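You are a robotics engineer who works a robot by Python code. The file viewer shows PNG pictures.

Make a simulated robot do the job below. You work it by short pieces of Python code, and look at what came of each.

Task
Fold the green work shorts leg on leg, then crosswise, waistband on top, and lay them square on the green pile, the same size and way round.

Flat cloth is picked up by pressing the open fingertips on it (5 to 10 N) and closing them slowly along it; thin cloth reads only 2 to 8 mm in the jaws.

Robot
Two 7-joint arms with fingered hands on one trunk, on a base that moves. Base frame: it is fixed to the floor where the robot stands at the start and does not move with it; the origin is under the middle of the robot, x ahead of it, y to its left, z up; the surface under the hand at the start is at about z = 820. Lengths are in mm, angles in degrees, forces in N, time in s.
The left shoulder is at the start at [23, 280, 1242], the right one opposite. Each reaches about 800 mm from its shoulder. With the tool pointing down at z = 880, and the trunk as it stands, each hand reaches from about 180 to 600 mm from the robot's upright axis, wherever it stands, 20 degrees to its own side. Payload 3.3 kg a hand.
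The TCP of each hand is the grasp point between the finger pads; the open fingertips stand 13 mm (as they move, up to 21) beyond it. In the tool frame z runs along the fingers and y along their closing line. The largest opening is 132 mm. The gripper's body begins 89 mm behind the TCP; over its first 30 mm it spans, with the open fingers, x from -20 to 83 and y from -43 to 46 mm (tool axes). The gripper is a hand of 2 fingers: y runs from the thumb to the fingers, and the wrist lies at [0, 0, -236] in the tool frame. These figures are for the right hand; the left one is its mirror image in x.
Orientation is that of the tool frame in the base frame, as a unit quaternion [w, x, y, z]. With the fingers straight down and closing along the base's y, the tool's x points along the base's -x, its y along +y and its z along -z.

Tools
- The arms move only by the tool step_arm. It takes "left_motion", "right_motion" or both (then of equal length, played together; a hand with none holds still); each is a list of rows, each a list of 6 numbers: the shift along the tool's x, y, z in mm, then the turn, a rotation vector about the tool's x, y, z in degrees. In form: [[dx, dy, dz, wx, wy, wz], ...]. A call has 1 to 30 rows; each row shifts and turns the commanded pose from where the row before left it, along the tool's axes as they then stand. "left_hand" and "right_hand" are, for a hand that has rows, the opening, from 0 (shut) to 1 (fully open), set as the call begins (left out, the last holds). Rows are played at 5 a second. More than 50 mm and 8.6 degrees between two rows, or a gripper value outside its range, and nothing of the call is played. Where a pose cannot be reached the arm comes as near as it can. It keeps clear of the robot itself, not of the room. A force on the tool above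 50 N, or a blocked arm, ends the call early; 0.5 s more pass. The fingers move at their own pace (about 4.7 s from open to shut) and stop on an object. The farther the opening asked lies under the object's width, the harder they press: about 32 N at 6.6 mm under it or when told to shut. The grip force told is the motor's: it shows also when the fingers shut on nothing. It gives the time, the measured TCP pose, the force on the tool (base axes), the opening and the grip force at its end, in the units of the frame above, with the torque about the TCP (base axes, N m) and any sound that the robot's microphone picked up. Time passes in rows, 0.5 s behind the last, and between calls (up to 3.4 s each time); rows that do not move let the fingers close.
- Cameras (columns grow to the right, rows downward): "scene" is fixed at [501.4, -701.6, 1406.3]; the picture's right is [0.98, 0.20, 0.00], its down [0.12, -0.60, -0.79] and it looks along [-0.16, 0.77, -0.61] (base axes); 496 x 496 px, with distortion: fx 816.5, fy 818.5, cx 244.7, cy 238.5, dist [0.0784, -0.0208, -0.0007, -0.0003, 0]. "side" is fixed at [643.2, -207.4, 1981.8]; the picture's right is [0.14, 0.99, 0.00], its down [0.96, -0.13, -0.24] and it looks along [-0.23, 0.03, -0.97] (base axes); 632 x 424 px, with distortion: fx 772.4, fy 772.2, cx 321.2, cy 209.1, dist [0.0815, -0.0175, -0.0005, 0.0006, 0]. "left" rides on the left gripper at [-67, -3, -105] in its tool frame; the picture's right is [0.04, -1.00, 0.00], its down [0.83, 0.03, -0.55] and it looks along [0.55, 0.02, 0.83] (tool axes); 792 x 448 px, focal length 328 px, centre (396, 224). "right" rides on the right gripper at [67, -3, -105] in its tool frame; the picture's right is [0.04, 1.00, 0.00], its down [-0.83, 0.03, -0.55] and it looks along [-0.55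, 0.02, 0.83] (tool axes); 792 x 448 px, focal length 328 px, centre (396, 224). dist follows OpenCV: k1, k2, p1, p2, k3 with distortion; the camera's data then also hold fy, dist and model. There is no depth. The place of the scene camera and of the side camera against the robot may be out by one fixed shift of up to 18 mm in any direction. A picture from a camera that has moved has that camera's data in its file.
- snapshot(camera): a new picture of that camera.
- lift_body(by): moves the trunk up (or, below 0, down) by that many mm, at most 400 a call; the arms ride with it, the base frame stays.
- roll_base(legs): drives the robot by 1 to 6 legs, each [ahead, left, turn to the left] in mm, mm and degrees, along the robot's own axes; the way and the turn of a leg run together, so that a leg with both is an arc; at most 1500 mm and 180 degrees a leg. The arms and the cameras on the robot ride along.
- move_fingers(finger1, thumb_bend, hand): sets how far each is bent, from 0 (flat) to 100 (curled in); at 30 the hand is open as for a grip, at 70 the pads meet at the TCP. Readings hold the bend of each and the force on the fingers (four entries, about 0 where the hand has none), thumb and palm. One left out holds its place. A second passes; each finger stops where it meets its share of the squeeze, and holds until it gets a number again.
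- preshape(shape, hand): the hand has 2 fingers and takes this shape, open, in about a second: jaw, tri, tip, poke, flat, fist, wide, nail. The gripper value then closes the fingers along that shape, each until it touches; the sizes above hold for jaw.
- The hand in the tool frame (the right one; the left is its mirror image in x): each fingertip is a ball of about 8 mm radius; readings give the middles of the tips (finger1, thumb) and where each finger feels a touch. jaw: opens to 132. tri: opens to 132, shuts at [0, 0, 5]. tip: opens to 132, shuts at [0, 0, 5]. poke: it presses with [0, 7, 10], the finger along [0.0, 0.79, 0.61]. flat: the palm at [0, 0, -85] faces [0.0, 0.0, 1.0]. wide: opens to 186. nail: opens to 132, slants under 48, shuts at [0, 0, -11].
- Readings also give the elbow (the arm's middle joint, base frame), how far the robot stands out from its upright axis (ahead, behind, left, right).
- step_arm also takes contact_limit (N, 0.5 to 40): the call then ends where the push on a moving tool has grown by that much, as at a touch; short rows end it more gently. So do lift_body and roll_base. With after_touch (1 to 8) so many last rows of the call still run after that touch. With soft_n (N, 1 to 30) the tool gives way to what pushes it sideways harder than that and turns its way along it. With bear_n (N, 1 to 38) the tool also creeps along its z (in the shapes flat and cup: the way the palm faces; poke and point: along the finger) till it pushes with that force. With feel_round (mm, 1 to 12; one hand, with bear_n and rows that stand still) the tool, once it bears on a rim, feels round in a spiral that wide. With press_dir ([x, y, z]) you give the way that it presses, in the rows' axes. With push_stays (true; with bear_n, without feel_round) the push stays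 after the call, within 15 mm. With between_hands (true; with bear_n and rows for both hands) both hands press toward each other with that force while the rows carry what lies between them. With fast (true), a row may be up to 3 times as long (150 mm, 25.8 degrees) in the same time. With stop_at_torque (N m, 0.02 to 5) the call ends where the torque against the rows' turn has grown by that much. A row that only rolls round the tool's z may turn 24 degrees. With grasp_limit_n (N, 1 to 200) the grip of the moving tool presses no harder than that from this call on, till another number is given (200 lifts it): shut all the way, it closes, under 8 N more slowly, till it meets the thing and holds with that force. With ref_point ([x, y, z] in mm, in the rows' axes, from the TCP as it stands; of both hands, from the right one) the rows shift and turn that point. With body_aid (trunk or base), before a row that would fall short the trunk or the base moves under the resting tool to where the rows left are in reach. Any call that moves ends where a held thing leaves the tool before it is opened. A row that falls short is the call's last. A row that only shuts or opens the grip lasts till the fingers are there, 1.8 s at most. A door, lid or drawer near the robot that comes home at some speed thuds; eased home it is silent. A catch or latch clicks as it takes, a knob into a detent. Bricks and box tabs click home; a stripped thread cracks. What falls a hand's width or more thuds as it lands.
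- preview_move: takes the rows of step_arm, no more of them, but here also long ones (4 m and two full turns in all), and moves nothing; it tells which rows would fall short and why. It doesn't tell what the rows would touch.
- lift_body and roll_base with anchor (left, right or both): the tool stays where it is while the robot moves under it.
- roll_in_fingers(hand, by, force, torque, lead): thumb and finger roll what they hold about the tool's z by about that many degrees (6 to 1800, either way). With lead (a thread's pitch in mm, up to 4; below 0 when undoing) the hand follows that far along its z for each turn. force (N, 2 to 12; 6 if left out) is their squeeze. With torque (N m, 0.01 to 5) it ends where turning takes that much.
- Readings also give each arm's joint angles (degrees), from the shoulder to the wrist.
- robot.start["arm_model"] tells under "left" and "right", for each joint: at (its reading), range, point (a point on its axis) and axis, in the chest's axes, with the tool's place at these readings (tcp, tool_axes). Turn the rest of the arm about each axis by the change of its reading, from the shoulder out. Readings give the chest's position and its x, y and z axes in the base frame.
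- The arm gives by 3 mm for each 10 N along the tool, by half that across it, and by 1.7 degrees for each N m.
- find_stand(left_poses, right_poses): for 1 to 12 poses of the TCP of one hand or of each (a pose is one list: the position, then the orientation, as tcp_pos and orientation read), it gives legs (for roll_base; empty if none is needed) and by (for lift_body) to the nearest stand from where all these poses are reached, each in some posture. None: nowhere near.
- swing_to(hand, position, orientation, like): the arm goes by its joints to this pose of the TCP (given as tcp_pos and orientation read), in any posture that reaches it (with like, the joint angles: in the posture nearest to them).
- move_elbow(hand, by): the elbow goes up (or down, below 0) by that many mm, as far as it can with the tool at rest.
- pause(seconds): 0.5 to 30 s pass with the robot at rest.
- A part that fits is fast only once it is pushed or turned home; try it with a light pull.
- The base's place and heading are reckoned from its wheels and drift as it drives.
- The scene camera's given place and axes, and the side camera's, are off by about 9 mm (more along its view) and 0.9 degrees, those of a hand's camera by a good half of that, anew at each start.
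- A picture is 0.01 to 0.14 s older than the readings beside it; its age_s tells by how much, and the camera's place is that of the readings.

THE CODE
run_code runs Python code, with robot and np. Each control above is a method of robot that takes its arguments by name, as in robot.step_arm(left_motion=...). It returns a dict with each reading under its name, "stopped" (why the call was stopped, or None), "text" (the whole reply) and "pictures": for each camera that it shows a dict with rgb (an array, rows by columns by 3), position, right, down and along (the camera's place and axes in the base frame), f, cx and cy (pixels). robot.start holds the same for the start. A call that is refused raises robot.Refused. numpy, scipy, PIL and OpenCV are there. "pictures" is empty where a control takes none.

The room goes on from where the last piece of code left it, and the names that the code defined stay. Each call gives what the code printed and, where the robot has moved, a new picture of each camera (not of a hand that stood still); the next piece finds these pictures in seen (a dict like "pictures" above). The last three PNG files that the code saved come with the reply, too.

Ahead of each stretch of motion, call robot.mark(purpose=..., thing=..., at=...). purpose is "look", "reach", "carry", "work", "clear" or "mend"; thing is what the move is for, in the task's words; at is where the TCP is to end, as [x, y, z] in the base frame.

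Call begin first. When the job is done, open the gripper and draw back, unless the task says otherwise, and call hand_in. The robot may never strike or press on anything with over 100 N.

Request:
begin()

```text
The code runs in /workdir/runs/start0.
t: 0.0
left_tcp_pos: [344.7, 37.7, 1043.7]
left_orientation: [0.0, 0.0, 1.0, 0.001]
left_wrist_force: [0.0, 0.0, 0.0]
left_ft_torque: [0.0, 0.0, 0.0]
left_grip_width: 131.9
left_grasp_force: 0.0
left_shape: jaw
left_bend: [30.0, 30.0]
left_finger forces: [0.0, 0.0, 0.0, 0.0, 0.1, 0.0]
left_fingertips: [[0.3, 73.4, 5.2], [-0.2, -75.2, 5.3]]
left_joint angles: [125.0, -3.7, -109.1, 94.9, -65.4, 32.1, -80.2]
left_elbow: [267.0, 235.0, 1396.0]
right_tcp_pos: [302.0, -363.6, 1065.7]
right_orientation: [-0.001, 0.0, 1.0, -0.001]
right_wrist_force: [0.0, 0.0, 0.0]
right_ft_torque: [0.0, 0.0, 0.0]
right_grip_width: 131.9
right_grasp_force: 0.1
right_shape: jaw
right_bend: [30.0, 30.0]
right_finger forces: [0.0, 0.0, 0.0, 0.0, 0.0, 0.1]
right_fingertips: [[0.2, 75.0, 5.0], [0.1, -73.7, 4.6]]
right_joint angles: [-21.7, 134.9, 29.6, 127.6, -62.0, 30.5, 66.0]
right_elbow: [128.0, -477.0, 1431.0]
trunk travel left (down, up): [-523.0, 238.0]
robot x, y, heading: [-1.4, -0.3, -0.0]
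stands out: [440.0, 280.0, 330.0, 550.0]
chest position: [7.1, -2.1, 1241.1]
chest axes: [[0.9998, 0.0, -0.0182], [0.0, 1.0, 0.0017], [0.0182, -0.0017, 0.9998]]
at 0 s; pictures: scene, right, left, side
```

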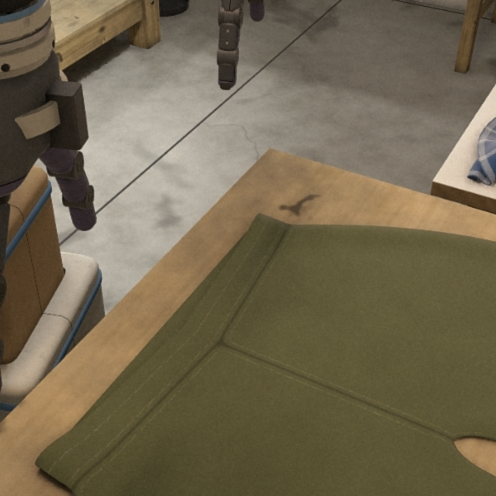

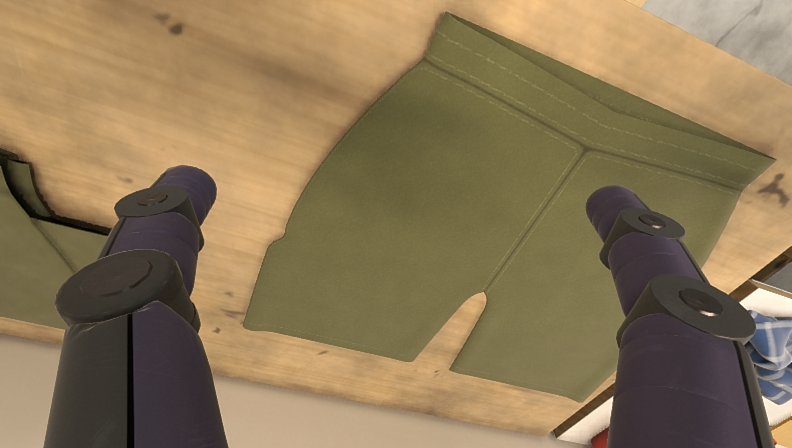

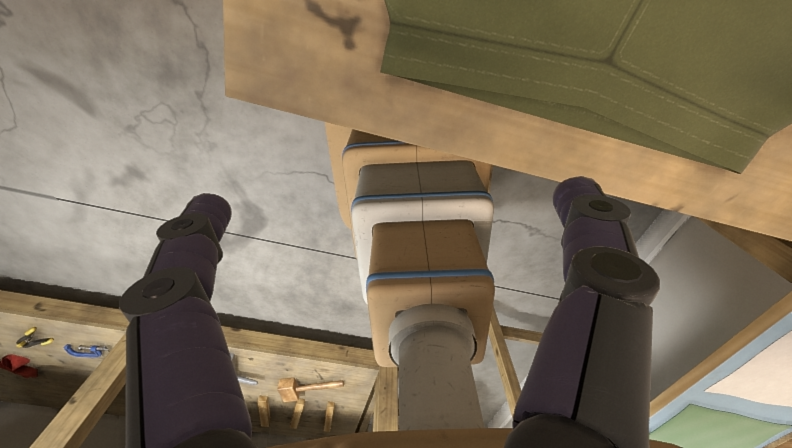

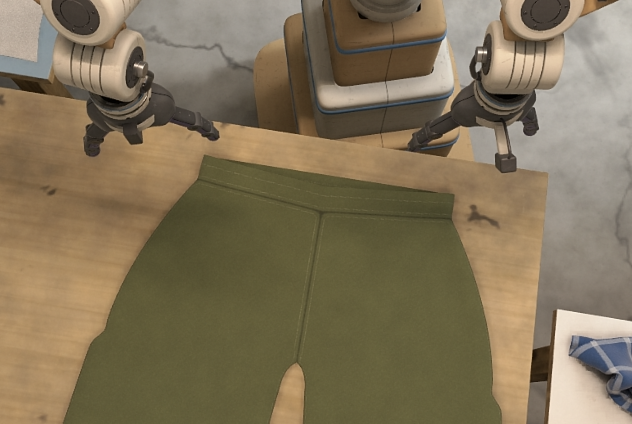

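```python
import numpy as np, cv2, os
from PIL import Image
print(os.getcwd(), os.listdir('.'))
S=robot.start
for k,v in S.items():
    if k!='pictures': print(k, v if k!='text' else '')
for c,p in S['pictures'].items():
    print(c,{k:(v if k!='rgb' else v.shape) for k,v in p.items()})
    Image.fromarray(p['rgb']).resize((p['rgb'].shape[1]*2,p['rgb'].shape[0]*2),Image.LANCZOS).save(f's_{c}.png')
```

```text
/workdir/runs/start0 ['now.json', '.link', '.new', '.mark', '.shown', 'printed.txt', 'pics']
stopped None
text 
t 0.0
left_tcp_pos [344.7, 37.7, 1043.7]
left_orientation [0.0, 0.0, 1.0, 0.001]
left_wrist_force [0.0, 0.0, 0.0]
left_ft_torque [0.0, 0.0, 0.0]
left_grip_width 131.9
left_grasp_force 0.0
left_shape jaw
left_bend [30.0, 30.0]
left_finger forces [0.0, 0.0, 0.0, 0.0, 0.1, 0.0]
left_fingertips [[0.3, 73.4, 5.2], [-0.2, -75.2, 5.3]]
left_joint angles [125.0, -3.7, -109.1, 94.9, -65.4, 32.1, -80.2]
left_elbow [267.0, 235.0, 1396.0]
right_tcp_pos [302.0, -363.6, 1065.7]
right_orientation [-0.001, 0.0, 1.0, -0.001]
right_wrist_force [0.0, 0.0, 0.0]
right_ft_torque [0.0, 0.0, 0.0]
right_grip_width 131.9
right_grasp_force 0.1
right_shape jaw
right_bend [30.0, 30.0]
right_finger forces [0.0, 0.0, 0.0, 0.0, 0.0, 0.1]
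right_fingertips [[0.2, 75.0, 5.0], [0.1, -73.7, 4.6]]
right_joint angles [-21.7, 134.9, 29.6, 127.6, -62.0, 30.5, 66.0]
right_elbow [128.0, -477.0, 1431.0]
trunk travel left (down, up) [-523.0, 238.0]
robot x, y, heading [-1.4, -0.3, -0.0]
stands out [440.0, 280.0, 330.0, 550.0]
chest position [7.1, -2.1, 1241.1]
chest axes [[0.9998, 0.0, -0.0182], [0.0, 1.0, 0.0017], [0.0182, -0.0017, 0.9998]]
arm_model {'left': {'at': [125.05, -3.66, -109.14, 94.86, -65.44, 32.06, -80.21], 'range': [[-66.0, 170.0], [-23.0, 147.0], [-147.0, 147.0], [2.0, 144.0], [-84.0, 84.0], [-115.0, 115.0], [-172.0, 172.0]], 'point': [[16.0, 216.2, 0.5], [16.0, 282.3, 0.4], [87.2, 276.8, 50.7], [257.4, 237.3, 159.6], [294.6, 48.2, 106.0], [332.9, 41.7, 46.8], [334.0, 41.5, -8.2]], 'axis': [[0.0, -1.0, 0.0017], [-0.5769, 0.0014, 0.8168], [-0.8152, 0.0629, -0.5758], [0.5621, 0.326, -0.7601], [-0.8241, 0.1427, -0.5482], [0.1697, 0.9855, 0.0013], [-0.0206, 0.0022, 0.9998]], 'slides': [False, False, False, False, False, False, False], 'tcp': [337.7, 41.2, -189.5], 'tool_axes': [[-0.9998, -0.0004, -0.0206], [-0.0003, 1.0, -0.0022], [0.0206, -0.0022, -0.9998]]}, 'right': {'at': [-21.67, 134.9, 29.57, 127.56, -61.98, 30.54, 65.97], 'range': [[-66.0, 170.0], [-23.0, 147.0], [-147.0, 147.0], [2.0, 144.0], [-84.0, 84.0], [-115.0, 115.0], [-172.0, 172.0]], 'point': [[16.0, -212.1, 1.3], [16.0, -278.1, 1.4], [38.6, -339.9, 58.9], [117.8, -474.2, 193.1], [255.7, -344.1, 129.6], [289.8, -359.0, 69.3], [290.9, -359.2, 14.3]], 'axis': [[0.0, -1.0, 0.0017], [-0.9305, 0.0006, 0.3663], [0.2585, -0.7073, 0.6579], [-0.2335, 0.6151, 0.753], [0.7763, -0.3484, 0.5253], [0.4072, 0.9133, 0.0039], [0.02, -0.0046, -0.9998]], 'slides': [False, False, False, False, False, False, False], 'tcp': [294.5, -360.1, -167.0], 'tool_axes':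 [[-0.9998, 0.0, -0.02], [0.0001, 1.0, -0.0046], [0.02, -0.0046, -0.9998]]}}
scene {'position': array([ 501.4, -701.6, 1406.3]), 'right': array([0.9792, 0.2029, 0.    ]), 'down': array([ 0.1247, -0.6017, -0.789 ]), 'along': array([-0.1601,  0.7725, -0.6145]), 'f': 816.5, 'cx': 244.7, 'cy': 238.5, 'fy': 818.5, 'dist': array([ 0.0784, -0.0208, -0.0007, -0.0003,  0.    ]), 'model': 'radial', 'age_s': 0.017, 'rgb': (496, 496, 3)}
right {'position': array([ 236.4, -366.1, 1171. ]), 'right': array([-0.0408,  0.9992, -0.0012]), 'down': array([0.8334, 0.0347, 0.5516]), 'along': array([ 0.5512,  0.0215, -0.8342]), 'f': 327.6, 'cx': 396.0, 'cy': 224.0, 'age_s': 0.015, 'rgb': (448, 792, 3)}
left {'position': array([ 411.2,   35. , 1148.6]), 'right': array([-0.0407, -0.9992, -0.001 ]), 'down': array([-0.8321,  0.0333,  0.5537]), 'along': array([-0.5532,  0.0235, -0.8327]), 'f': 327.6, 'cx': 396.0, 'cy': 224.0, 'age_s': 0.041, 'rgb': (448, 792, 3)}
side {'position': array([ 643.2, -207.4, 1981.8]), 'right': array([0.135 , 0.9909, 0.    ]), 'down': array([ 0.9628, -0.1311, -0.2361]), 'along': array([-0.2339,  0.0319, -0.9717]), 'f': 772.4, 'cx': 321.2, 'cy': 209.1, 'fy': 772.2, 'dist': array([ 0.0815, -0.0175, -0.0005,  0.0006,  0.    ]), 'model': 'radial', 'age_s': 0.036, 'rgb': (424, 632, 3)}
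at 0 s; pictures: s_right.png, s_left.png, s_side.png
```

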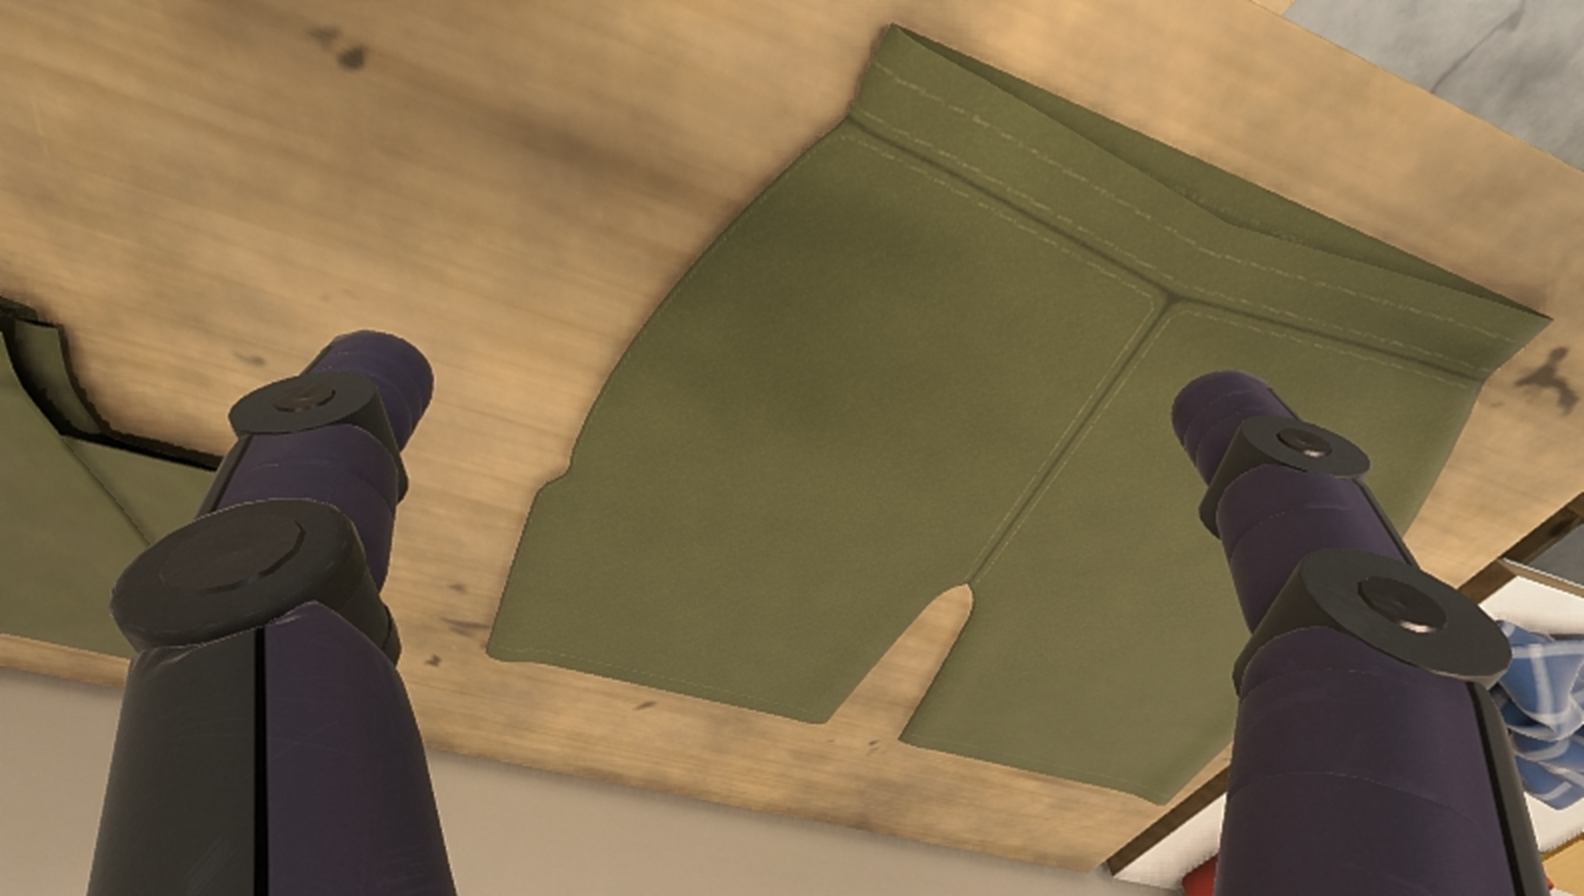

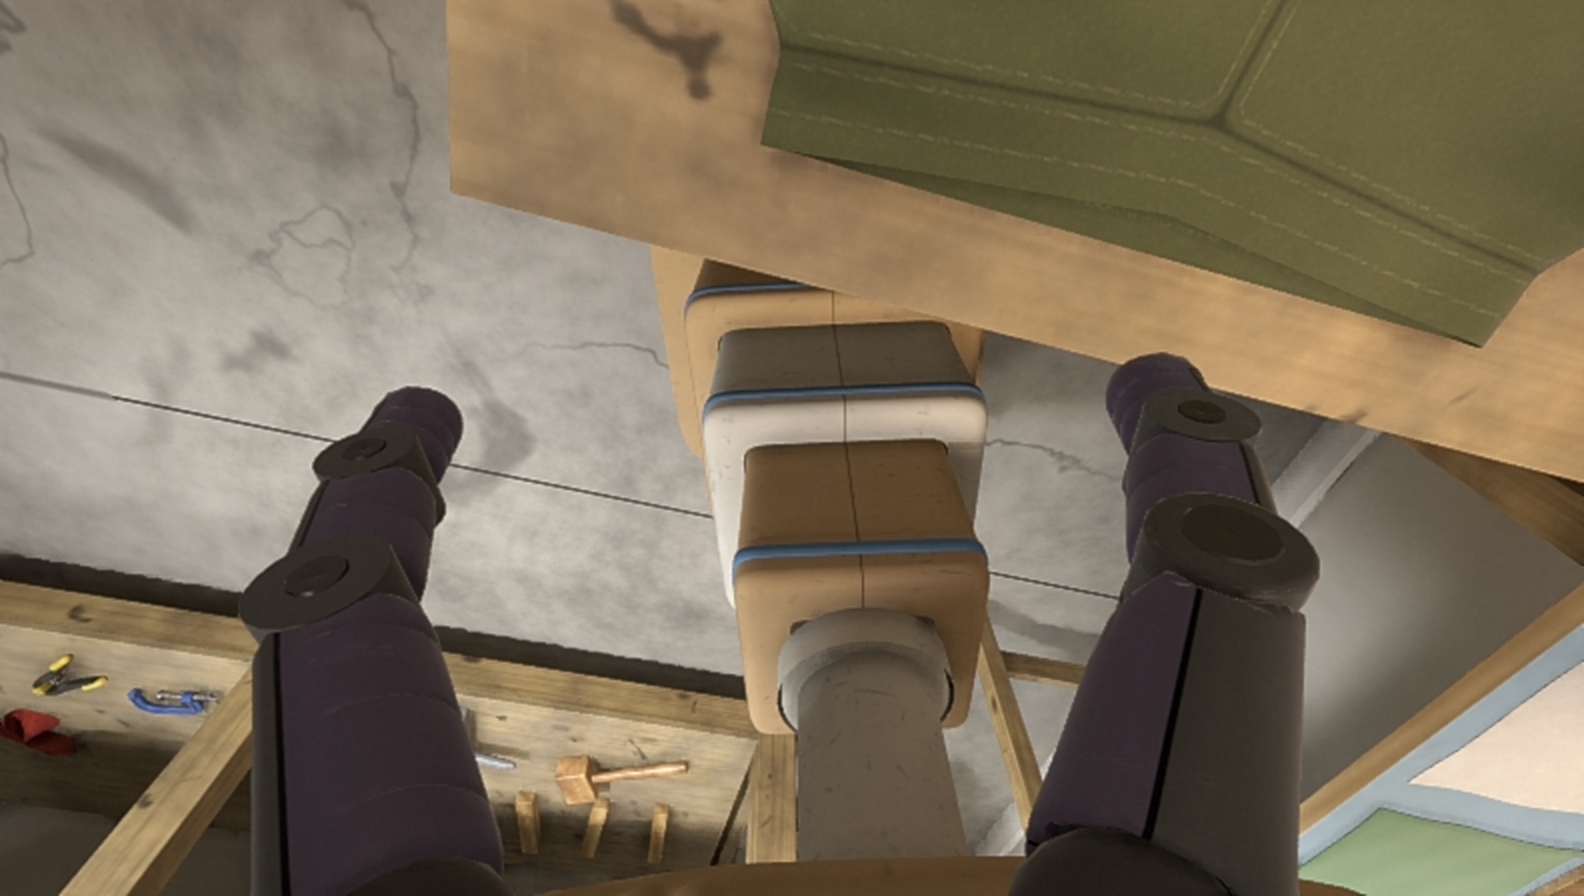

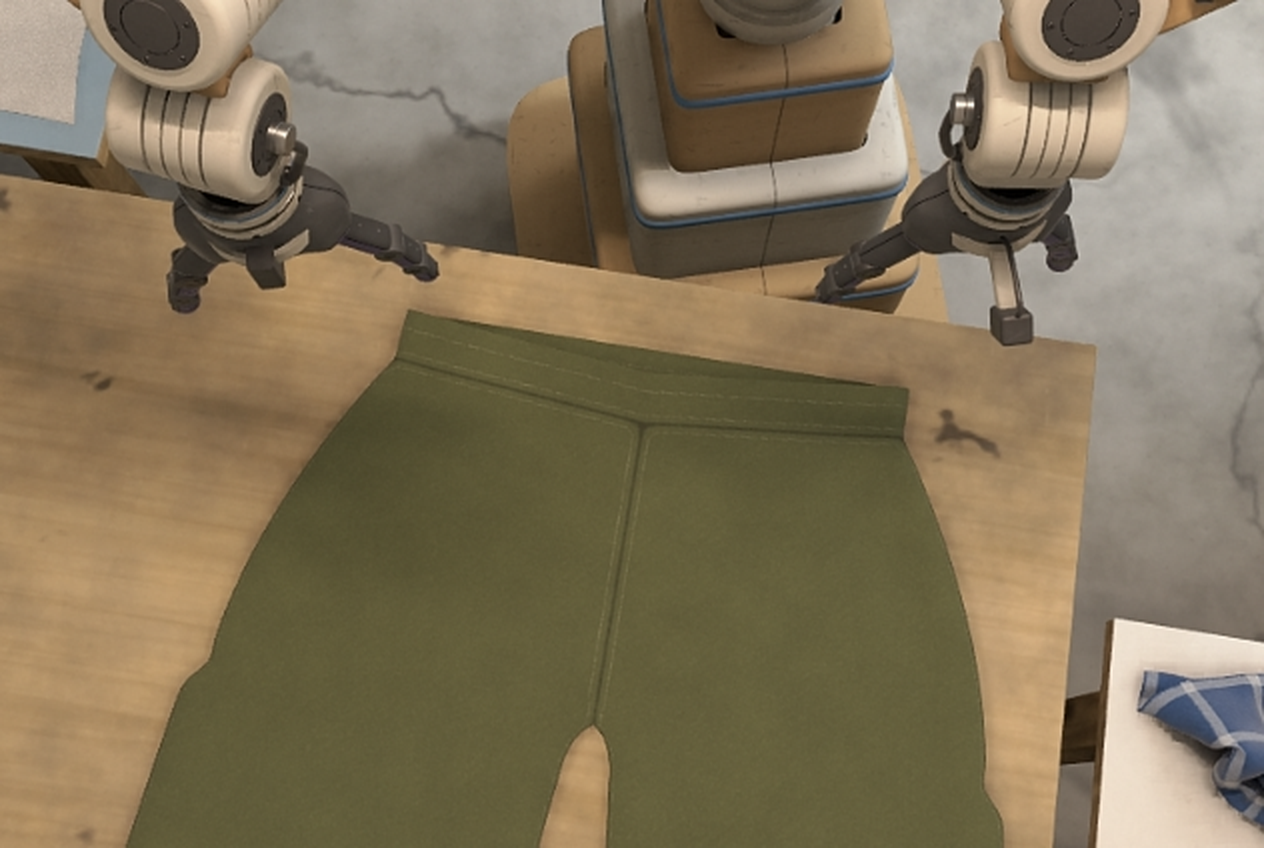

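```python
def proj(p,P):
    P=np.asarray(P,float); d=P-p['position']
    x=d@p['right']; y=d@p['down']; z=d@p['along']
    z=np.where(z<1,np.nan,z)
    x=x/z;y=y/z
    if 'dist' in p:
        k1,k2,p1,p2,k3=p['dist']; r2=x*x+y*y
        r2=np.where(r2>1.0,np.nan,r2)
        s=1+k1*r2+k2*r2**2+k3*r2**3
        x,y=x*s+2*p1*x*y+p2*(r2+2*x*x), y*s+p1*(r2+2*y*y)+2*p2*x*y
    return np.stack([p['cx']+p['f']*x,p['cy']+p.get('fy',p['f'])*y],-1)
def ray(p,u,v):
    if 'dist' in p:
        K=np.array([[p['f'],0,p['cx']],[0,p['fy'],p['cy']],[0,0,1]])
        x,y=cv2.undistortPoints(np.array([[[u,v]]],float),K,np.array(p['dist']))[0,0]
    else: x=(u-p['cx'])/p['f'];y=(v-p['cy'])/p['f']
    d=p['right']*x+p['down']*y+p['along']; return d/np.linalg.norm(d)
def back(p,u,v,z=820):
    d=ray(p,u,v); return p['position']+d*(z-p['position'][2])/d[2]
def tri(obs):
    A=np.zeros((3,3));b=np.zeros(3)
    for p,u,v in obs:
        d=ray(p,u,v);M=np.eye(3)-np.outer(d,d);A+=M;b+=M@p['position']
    X=np.linalg.solve(A,b)
    return X,[float(np.linalg.norm(np.cross(X-p['position'],ray(p,u,v)))) for p,u,v in obs]
def ortho(p,z=820,xr=(150,1100),yr=(-1200,300),s=1.0,name=None,grid=100):
    # picture: right = +y, down = +x (as side camera)
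    xs=np.arange(xr[0],xr[1],1/s);ys=np.arange(yr[0],yr[1],1/s)
    Y,X=np.meshgrid(ys,xs);P=np.stack([X,Y,np.full_like(X,z)],-1)
    uv=np.nan_to_num(proj(p,P),nan=-10).astype(np.float32)
    im=cv2.remap(p['rgb'],uv[...,0],uv[...,1],cv2.INTER_CUBIC)
    if grid:
        ov=im.copy()
        for x in range(int(np.ceil(xr[0]/grid))*grid,int(xr[1]),grid):
            r=int((x-xr[0])*s);cv2.line(ov,(0,r),(im.shape[1],r),(255,255,255),1);cv2.putText(im,str(x),(2,r-2),0,0.45,(0,255,255),1);cv2.putText(ov,str(x),(2,r-2),0,0.45,(0,255,255),1)
        for y in range(int(np.ceil(yr[0]/grid))*grid,int(yr[1]),grid):
            c=int((y-yr[0])*s);cv2.line(ov,(c,0),(c,im.shape[0]),(255,255,255),1);cv2.putText(im,str(y),(c+2,12),0,0.45,(0,255,255),1);cv2.putText(ov,str(y),(c+2,12),0,0.45,(0,255,255),1)
        im=cv2.addWeighted(im,0.7,ov,0.3,0)
    if name: Image.fromarray(im).save(name)
    return im
P0=S['pictures']
ortho(P0['right'],name='o_right.png');ortho(P0['side'],name='o_side.png');ortho(P0['scene'],name='o_scene.png')
pts={'wR':{'side':(204.5,155),'right':(446,11.5),'left':(740,173),'scene':(36,464)},
'wL':{'side':(454,194),'right':(776,159),'left':(381,72),'scene':(259,213)},
'T':{'side':(321,212),'right':(585,149),'left':(610,61),'scene':(223,343)},
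'crotch':{'side':(297.5,362),'right':(484.5,291.5),'scene':(454,440)},
'tabc':{'side':(548,173),'left':(225.5,95),'scene':(271,149)}}
for n,o in pts.items():
    print(n,tri([(P0[c],*uv) for c,uv in o.items()]))
    for c,uv in o.items(): print('   ',c,back(P0[c],*uv).round(1))
for n,uv in {'hemRo':(243.5,327),'hemRi':(412,361.5),'hemLi':(450,370),'hemLo':(581,402),'tabfar':(553,436),'tabfar2':(0,333),'pile1':(0,148),'pile2':(30,163),'pile3':(53,215),'pile4':(0,317)}.items(): print(n,back(P0['right'],*uv).round(1))
```

```text
wR (array([ 246.84961922, -326.11106807,  832.33233608]), [14.886132368231971, 9.689526161453115, 4.972397538444166, 8.36135709305986])
    side [ 252.1 -339.2  820. ]
    right [ 237.7 -321.5  820. ]
    left [ 244.6 -333.2  820. ]
    scene [ 237.3 -308.   820. ]
wL (array([363.55005978,  44.7812776 , 842.25629662]), [13.974641265679209, 8.87045211906655, 5.474624204011921, 8.126791805826267])
    side [367.5  38.1 820. ]
    right [362.1  69.8 820. ]
    left [361.4  51.2 820. ]
    scene [355.5  88.3 820. ]
T (array([ 363.7839598 , -157.24016745,  829.46473168]), [14.64844163316901, 7.512810293204235, 5.557355654788185, 9.180276194737168])
    side [ 368.1 -170.2  820. ]
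    right [ 359.4 -150.6  820. ]
    left [ 362.1 -156.4  820. ]
    scene [ 361.9 -135.6  820. ]
crotch (array([ 584.41313534, -226.25673151,  829.21403642]), [9.779822721358736, 8.341247103913116, 6.959994583026964])
    side [ 588.5 -235.1  820. ]
    right [ 583.  -220.7  820. ]
    scene [ 588.  -209.7  820. ]
tabc (array([356.62311083, 179.14691164, 855.31967949]), [6.559834250339523, 4.150233755584772, 3.4712856003770005])
    side [353.9 187.7 820. ]
    left [347.3 201.  820. ]
    scene [343.6 235.8 820. ]
hemRo [ 678.8 -596.2  820. ]
hemRi [ 759.9 -316.7  820. ]
hemLi [ 782.6 -245.8  820. ]
hemLo [879.8  30.4 820. ]
tabfar [1023.1   18.   820. ]
tabfar2 [  711.  -1001.2   820. ]
pile1 [ 385.2 -802.5  820. ]
pile2 [ 402.1 -779.3  820. ]
pile3 [ 472.7 -790.6  820. ]
pile4 [ 670.9 -976.8  820. ]
at 0 s; pictures: o_right.png, o_side.png, o_scene.png
```

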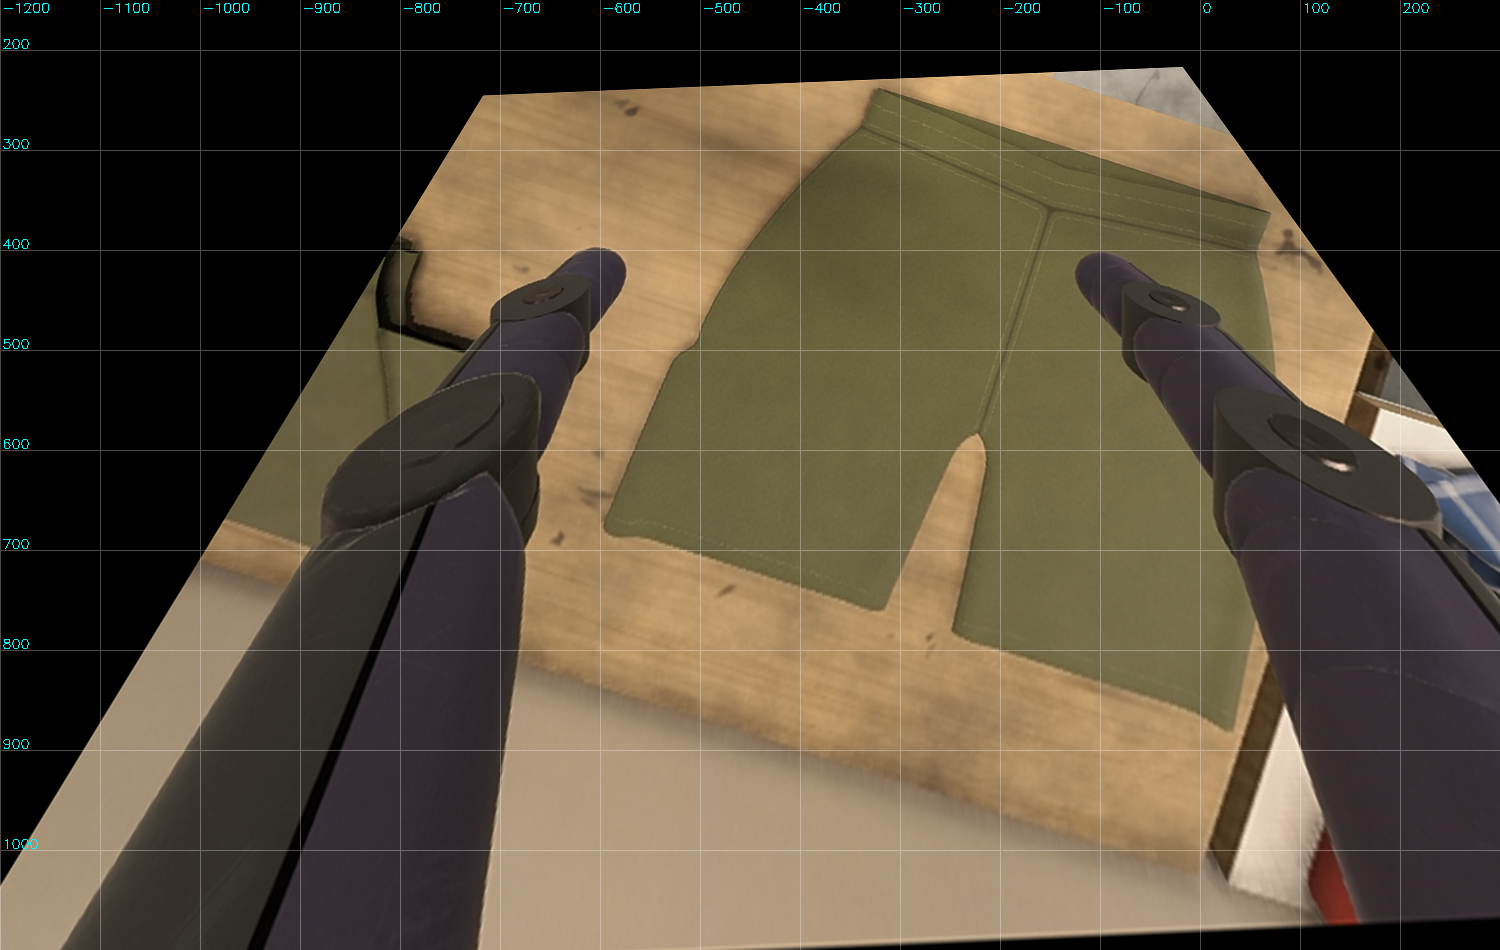

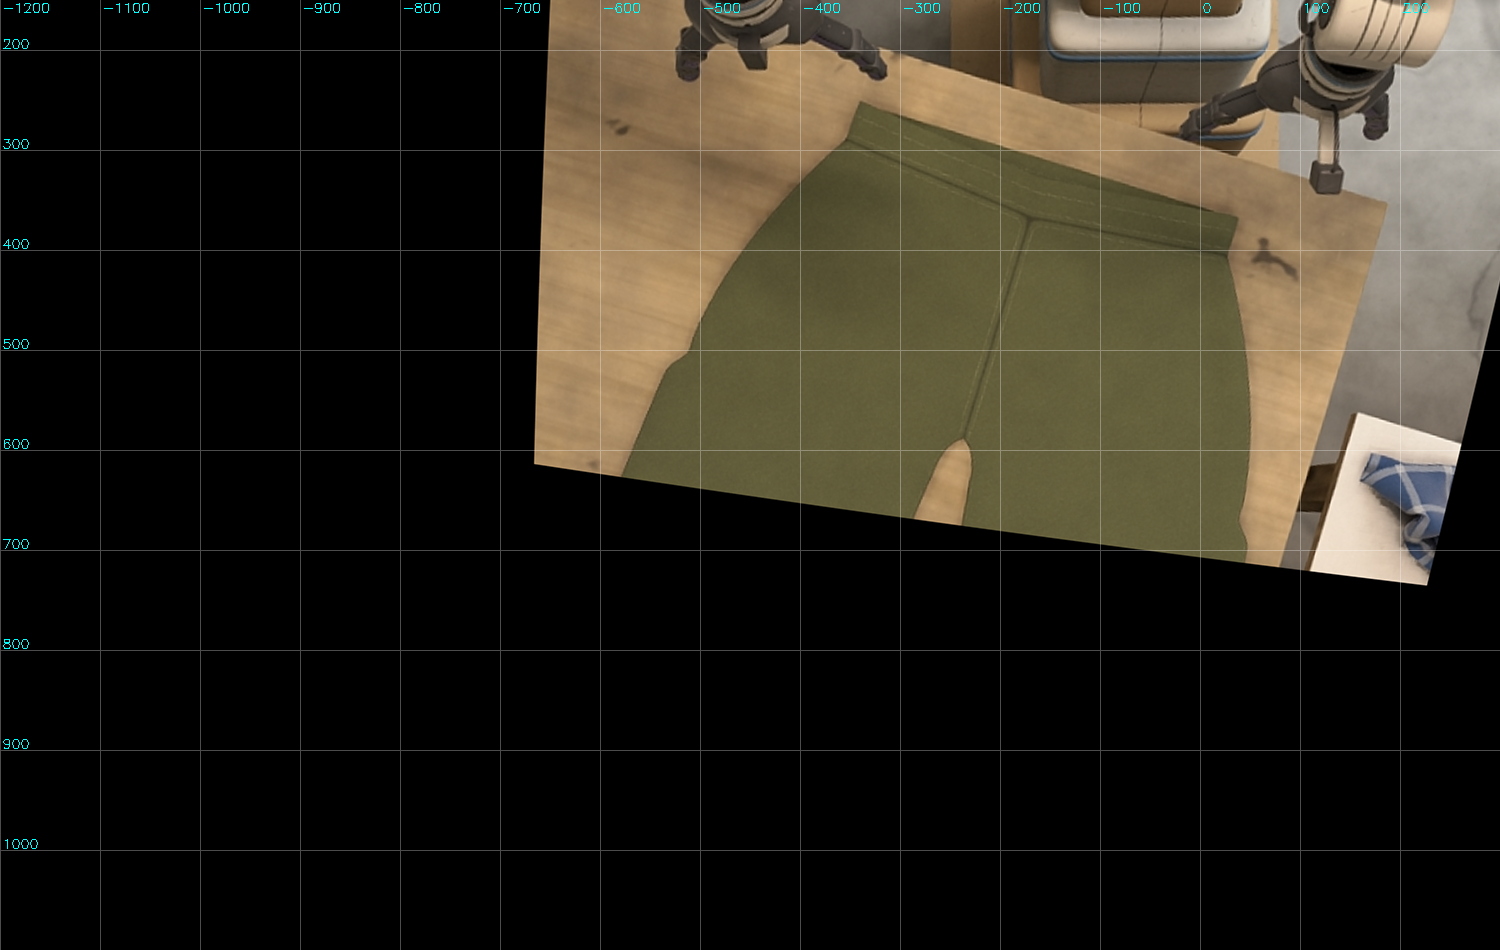

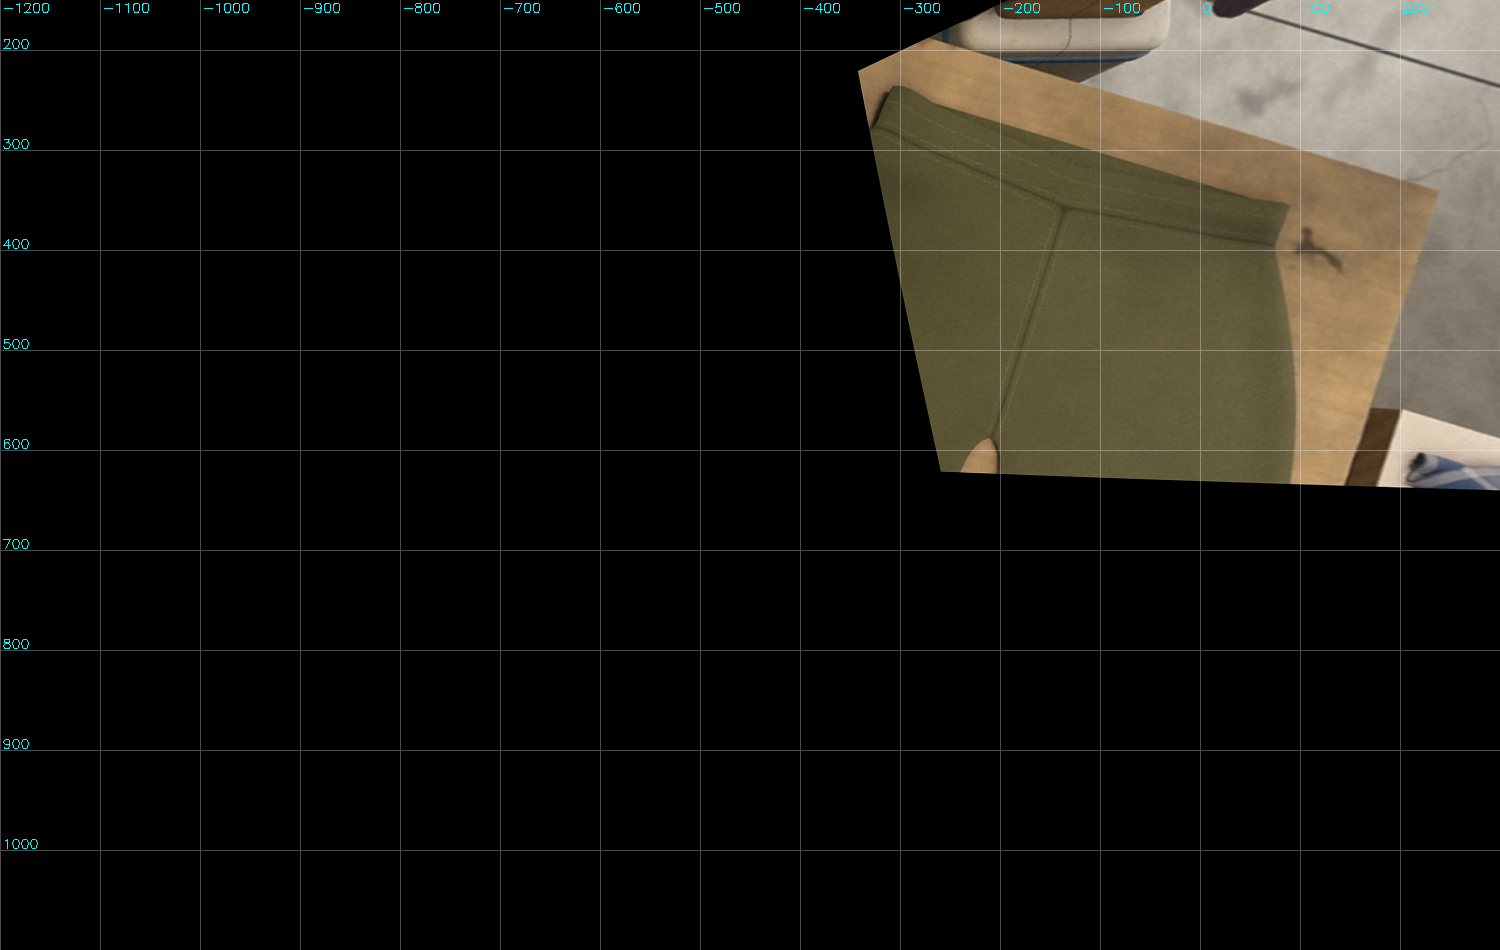

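```python
r=robot.snapshot(camera='right')
print(r.keys())
def snapavg(c,n=4):
    ims=[];p=None
    for i in range(n):
        p=robot.snapshot(camera=c)['pictures'][c];ims.append(p['rgb'].astype(float))
    p=dict(p);p['rgb']=np.mean(ims,0).round().astype(np.uint8);return p
pr=snapavg('right')
def crop(p,x0,y0,x1,y1,s,name,gamma=1.0):
    im=p['rgb'][y0:y1,x0:x1]
    im=(255*(im/255.)**gamma).astype(np.uint8)
    Image.fromarray(im).resize(((x1-x0)*s,(y1-y0)*s),Image.BICUBIC).save(name)
crop(pr,0,120,200,360,5,'c1.png',0.6)
```

```text
dict_keys(['stopped', 'text', 'taken', 'pictures'])
at 0 s; pictures: c1.png
```

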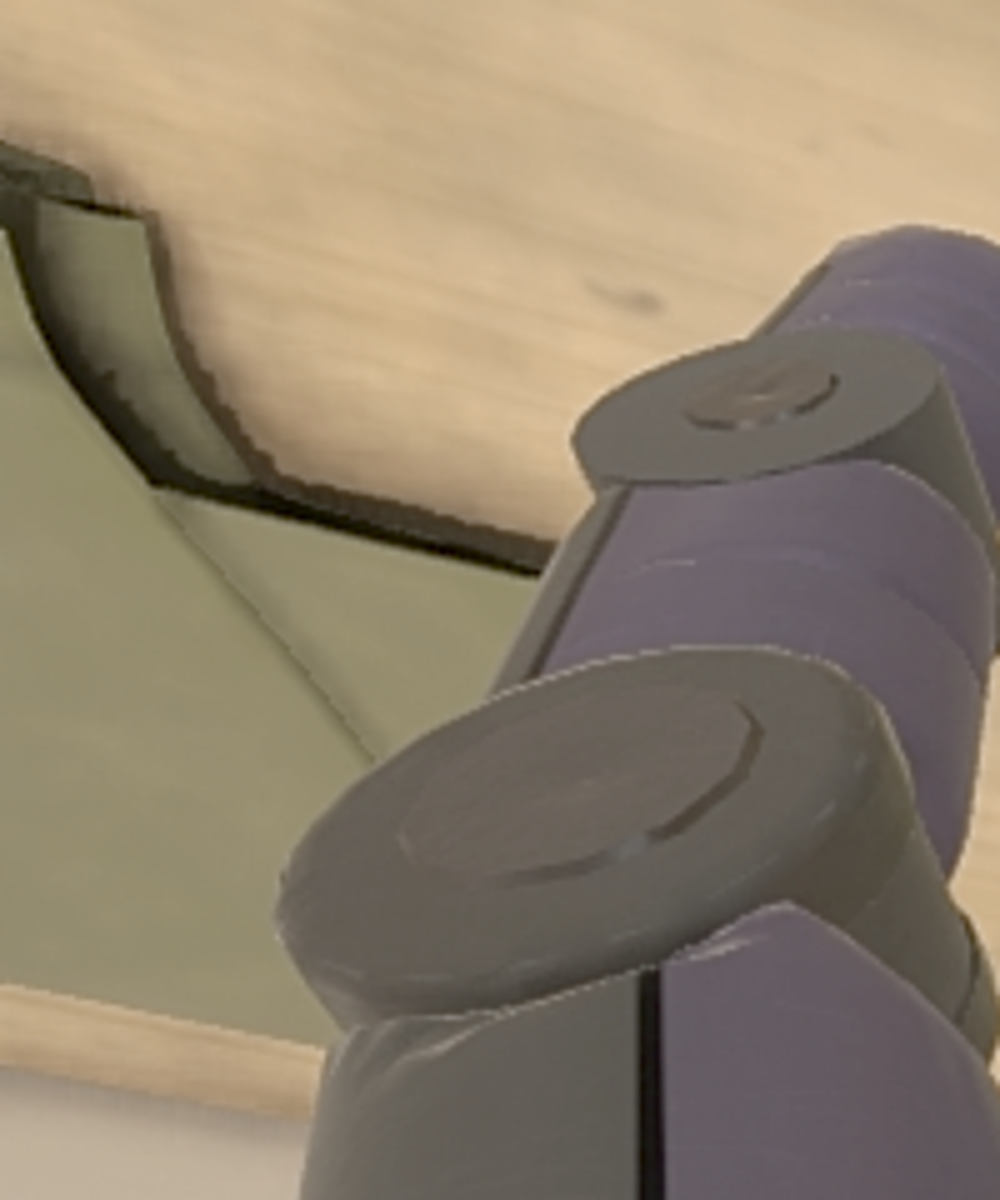

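```python
from scipy.spatial.transform import Rotation as Rot
TH=np.radians(-16.7)
U=np.array([np.cos(TH),np.sin(TH),0]);V=np.array([-np.sin(TH),np.cos(TH),0]);Z=np.array([0,0,1.])
RT=np.stack([U,V,Z],1)
def T2B(p): return RT@np.asarray(p,float)
def B2T(p): return RT.T@np.asarray(p,float)
def q2R(q): return Rot.from_quat([q[1],q[2],q[3],q[0]]).as_matrix()
def R2q(R):
    q=Rot.from_matrix(R).as_quat();return [float(q[3]),float(q[0]),float(q[1]),float(q[2])]
Rz=lambda a:Rot.from_euler('z',a,degrees=True).as_matrix()
Ry=lambda a:Rot.from_euler('y',a,degrees=True).as_matrix()
Rx=lambda a:Rot.from_euler('x',a,degrees=True).as_matrix()
RD=np.diag([-1.,1,-1])
def pose(pt,R): return [float(x) for x in T2B(pt)]+R2q(RT@R)
ps=snapavg('side');pl=snapavg('left');pc=snapavg('scene')
crop(ps,230,0,500,180,4,'c1.png');crop(pl,300,100,520,400,4,'c2.png');crop(pl,592,200,792,448,4,'c3.png')
for pt in [(600,-50,830),(700,-50,830),(800,-50,830),(800,-360,830),(870,-550,870),(870,-850,870),(600,-850,870)]:
    for tilt in (0,30):
        R=Ry(-tilt)@RD
        r=robot.find_stand(right_poses=[pose(pt,R)])
        print(pt,tilt,r['text'])
```

```text
(600, -50, 830) 0 legs: [[75.0, 0.0, 0.0], [0.0, 0.0, 15.0]]
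by: 0.0
(600, -50, 830) 30 legs: []
by: -100.0
(700, -50, 830) 0 legs: [[150.0, -75.0, 0.0], [0.0, 0.0, 15.0]]
by: -100.0
(700, -50, 830) 30 legs: [[75.0, 75.0, 0.0]]
by: -100.0
(800, -50, 830) 0 legs: [[150.0, -75.0, 0.0], [0.0, 0.0, 30.0]]
by: -100.0
(800, -50, 830) 30 legs: [[75.0, 0.0, 0.0], [0.0, 0.0, 15.0]]
by: -200.0
(800, -360, 830) 0 legs: [[150.0, -150.0, 0.0], [0.0, 0.0, 15.0]]
by: -100.0
(800, -360, 830) 30 legs: [[150.0, -75.0, 0.0]]
by: -100.0
(870, -550, 870) 0 legs: None
by: None
(870, -550, 870) 30 legs: [[150.0, -150.0, 0.0], [0.0, 0.0, 15.0]]
by: -100.0
(870, -850, 870) 0 legs: None
by: None
(870, -850, 870) 30 legs: None
by: None
(600, -850, 870) 0 legs: [[75.0, -225.0, 0.0], [0.0, 0.0, 15.0]]
by: -100.0
(600, -850, 870) 30 legs: [[75.0, -225.0, 0.0]]
by: -200.0
at 0 s; pictures: scene, side, c1.png, c2.png, c3.png
```

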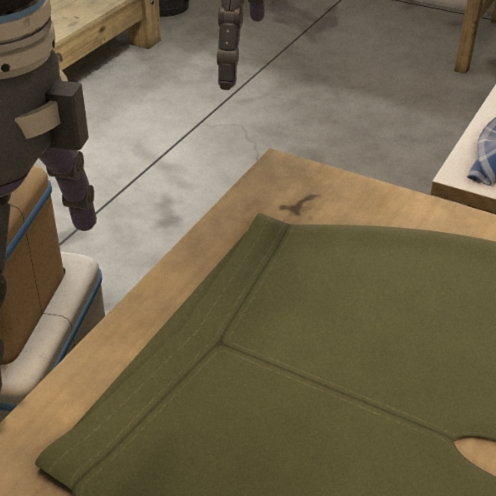

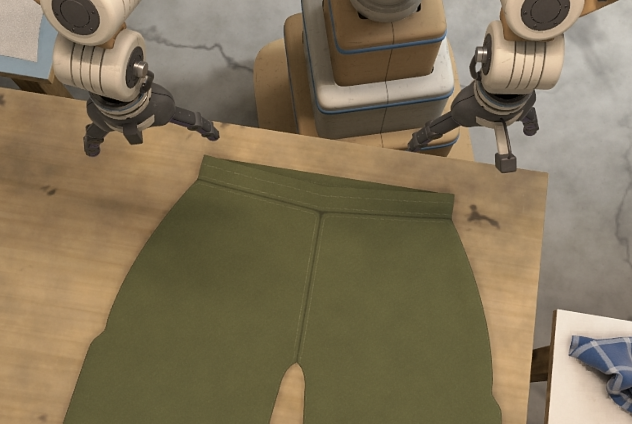

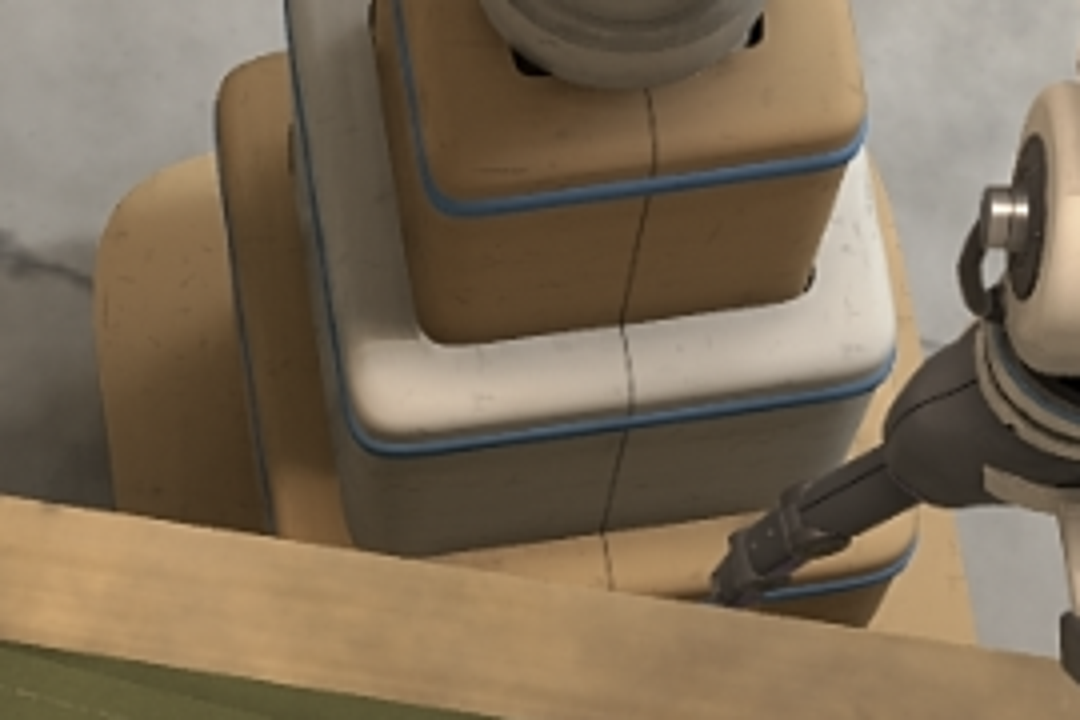

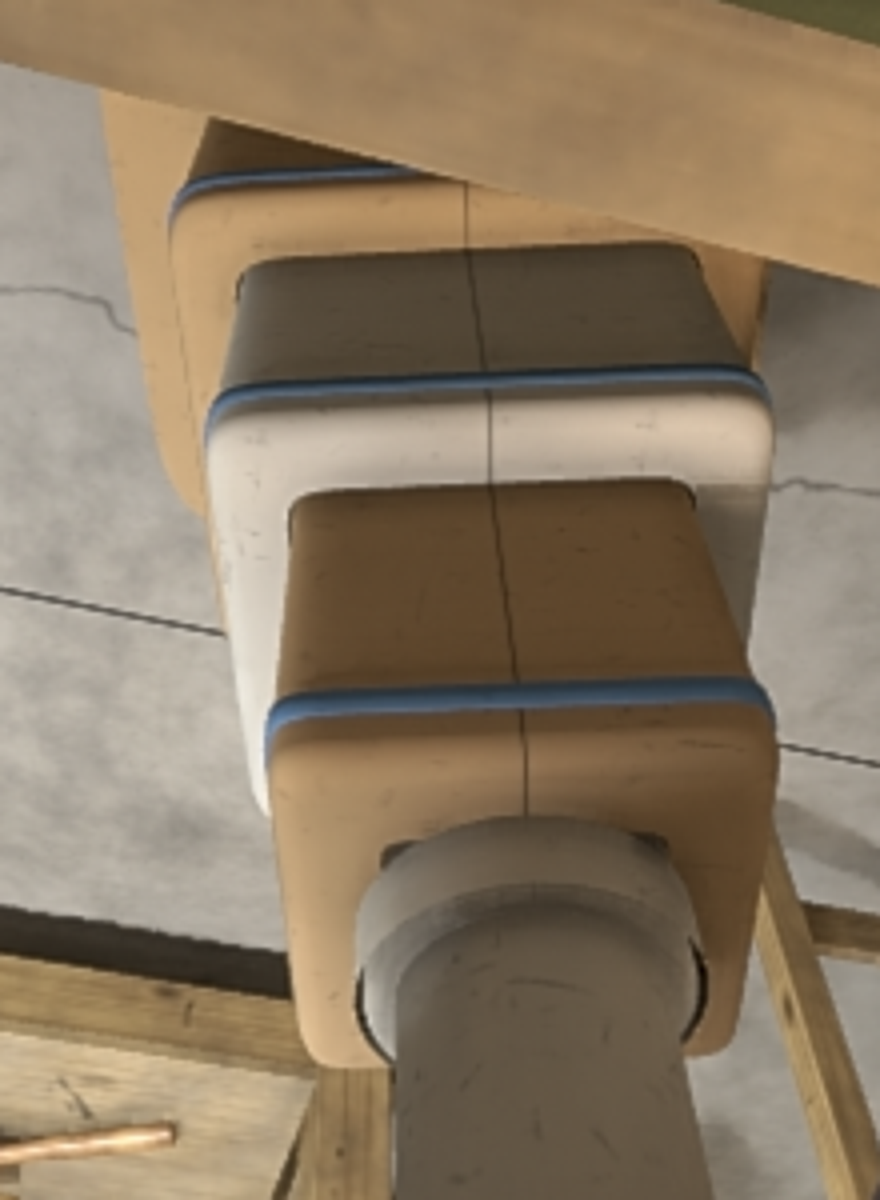

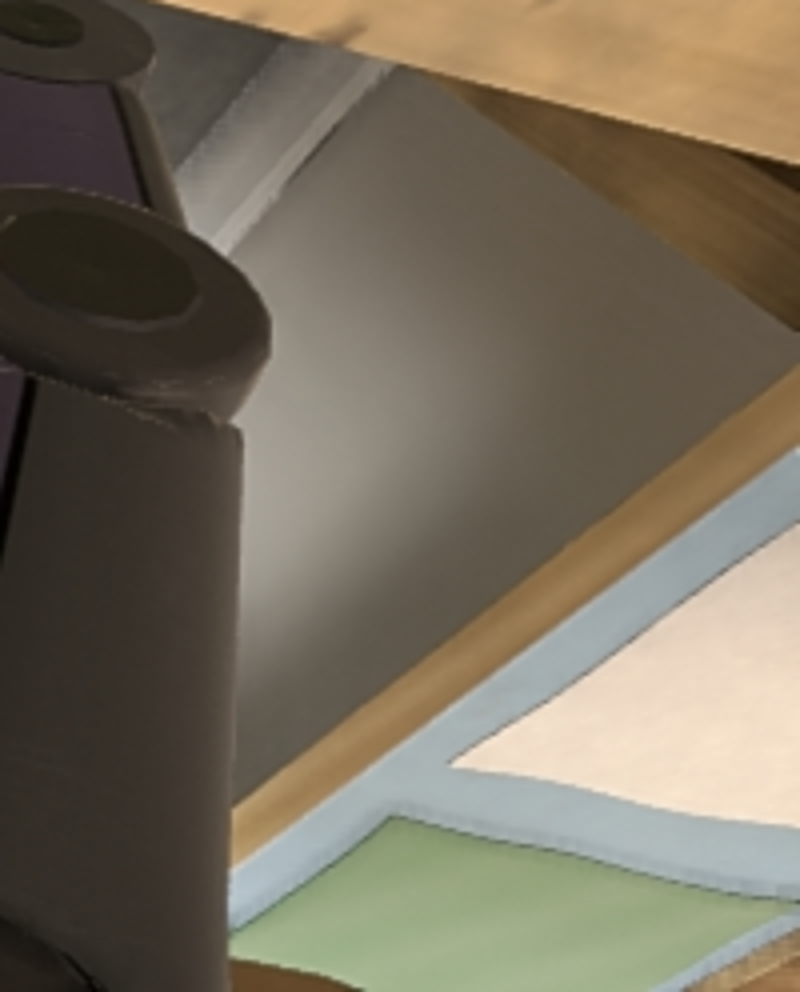

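```python
for n,a,b in [('topstripe',(392.75,45.75),(430,273.75)),('topbot',(385.5,81.25),(423,221.25)),('whitestripe',(387.5,106),(421.75,195.5)),('whitebot',(381,133.25),(417.25,162.5))]:
    print(n,tri([(ps,*a),(pl,*b)]))
for z in (650,700,750,800,850):
    print(z,[B2T(back(pl,*uv,z=z)).round() for uv in [(650,419),(792,312)]],B2T(back(ps,50,78,z=z)).round(),B2T(back(ps,57,40,z=z)).round())
print('wall',[B2T(back(pl,*uv,z=0)).round() for uv in [(637,243),(662,210)]])
print('leg',[B2T(back(pl,*uv,z=z)).round() for uv,z in [((700,220),0),((700,220),200)]])
for z in (150,200,250,300): print('base',z,[back(ps,*uv,z=z).round() for uv in [(254,70),(258,125),(472,155),(280,39)]])
r=robot.preview_move(right_motion=[[-400,0,200,0,0,0]]);print(r['text'])
r=robot.preview_move(right_motion=[[-500,0,200,0,0,0]]);print(r['text'])
print(r.keys())
```

```text
topstripe (array([ 91.18091764,  -6.42732269, 791.9034677 ]), [7.265196358495814, 7.265196358495901])
topbot (array([ 90.85325459,  -6.48366464, 648.68301457]), [9.110245089698923, 9.110245089699005])
whitestripe (array([124.3529567 ,  -5.71404142, 611.23745368]), [9.241387989320089, 9.24138798932004])
whitebot (array([115.91019796,  -5.08983272, 434.95563631]), [9.34473300665376, 9.344733006653778])
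650 [array([-432., -849.,  650.]), array([  54., -840.,  650.])] [ 189. -593.  650.] [ 114. -597.  650.]
700 [array([-350., -748.,  700.]), array([  87., -741.,  700.])] [ 208. -571.  700.] [ 135. -575.  700.]
750 [array([-268., -648.,  750.]), array([ 120., -641.,  750.])] [ 226. -549.  750.] [ 156. -553.  750.]
800 [array([-186., -548.,  800.]), array([ 153., -542.,  800.])] [ 244. -527.  800.] [ 177. -531.  800.]
850 [array([-105., -447.,  850.]), array([ 186., -442.,  850.])] [ 262. -506.  850.] [ 198. -509.  850.]
wall [array([ -191., -1083.,     0.]), array([  -19., -1073.,     0.])]
leg [array([  -21., -1260.,     0.]), array([   49., -1014.,   200.])]
base 150 [array([-182., -268.,  150.]), array([ -34., -275.,  150.]), array([116., 241., 150.]), array([-257., -191.,  150.])]
base 200 [array([-159., -266.,  200.]), array([ -15., -273.,  200.]), array([131., 229., 200.]), array([-233., -192.,  200.])]
base 250 [array([-137., -264.,  250.]), array([   3., -271.,  250.]), array([145., 216., 250.]), array([-208., -192.,  250.])]
base 300 [array([-114., -263.,  300.]), array([  22., -269.,  300.]), array([159., 204., 300.]), array([-184., -193.,  300.])]
right hand would fall short: row 1 (row 1: joint 1, 2 at its end (1 is at the shoulder); short by 265.0 mm and 0.0 degrees; no clear posture reaches the last pose from here; it does with the base 200.0 mm ahead and 0.0 to the left; with body_aid the robot looks for a place from which the rows are in reach)
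right fingertips at the last pose, as now bent (base frame): [[701.0, -289.0, 862.0], [701.0, -437.0, 862.0]]
right hand would fall short: row 1 (row 1: joint 1, 2 at its end (1 is at the shoulder); short by 362.0 mm and 0.0 degrees; no clear posture reaches the last pose from here; it does with the base 300.0 mm ahead and 0.0 to the left; with body_aid the robot looks for a place from which the rows are in reach)
right fingertips at the last pose, as now bent (base frame): [[801.0, -289.0, 862.0], [801.0, -437.0, 862.0]]
dict_keys(['stopped', 'text', 'right hand would fall short', 'right fingertips at the last pose, as now bent (base frame)', 'pictures'])
at 0 s; pictures: scene, side
```

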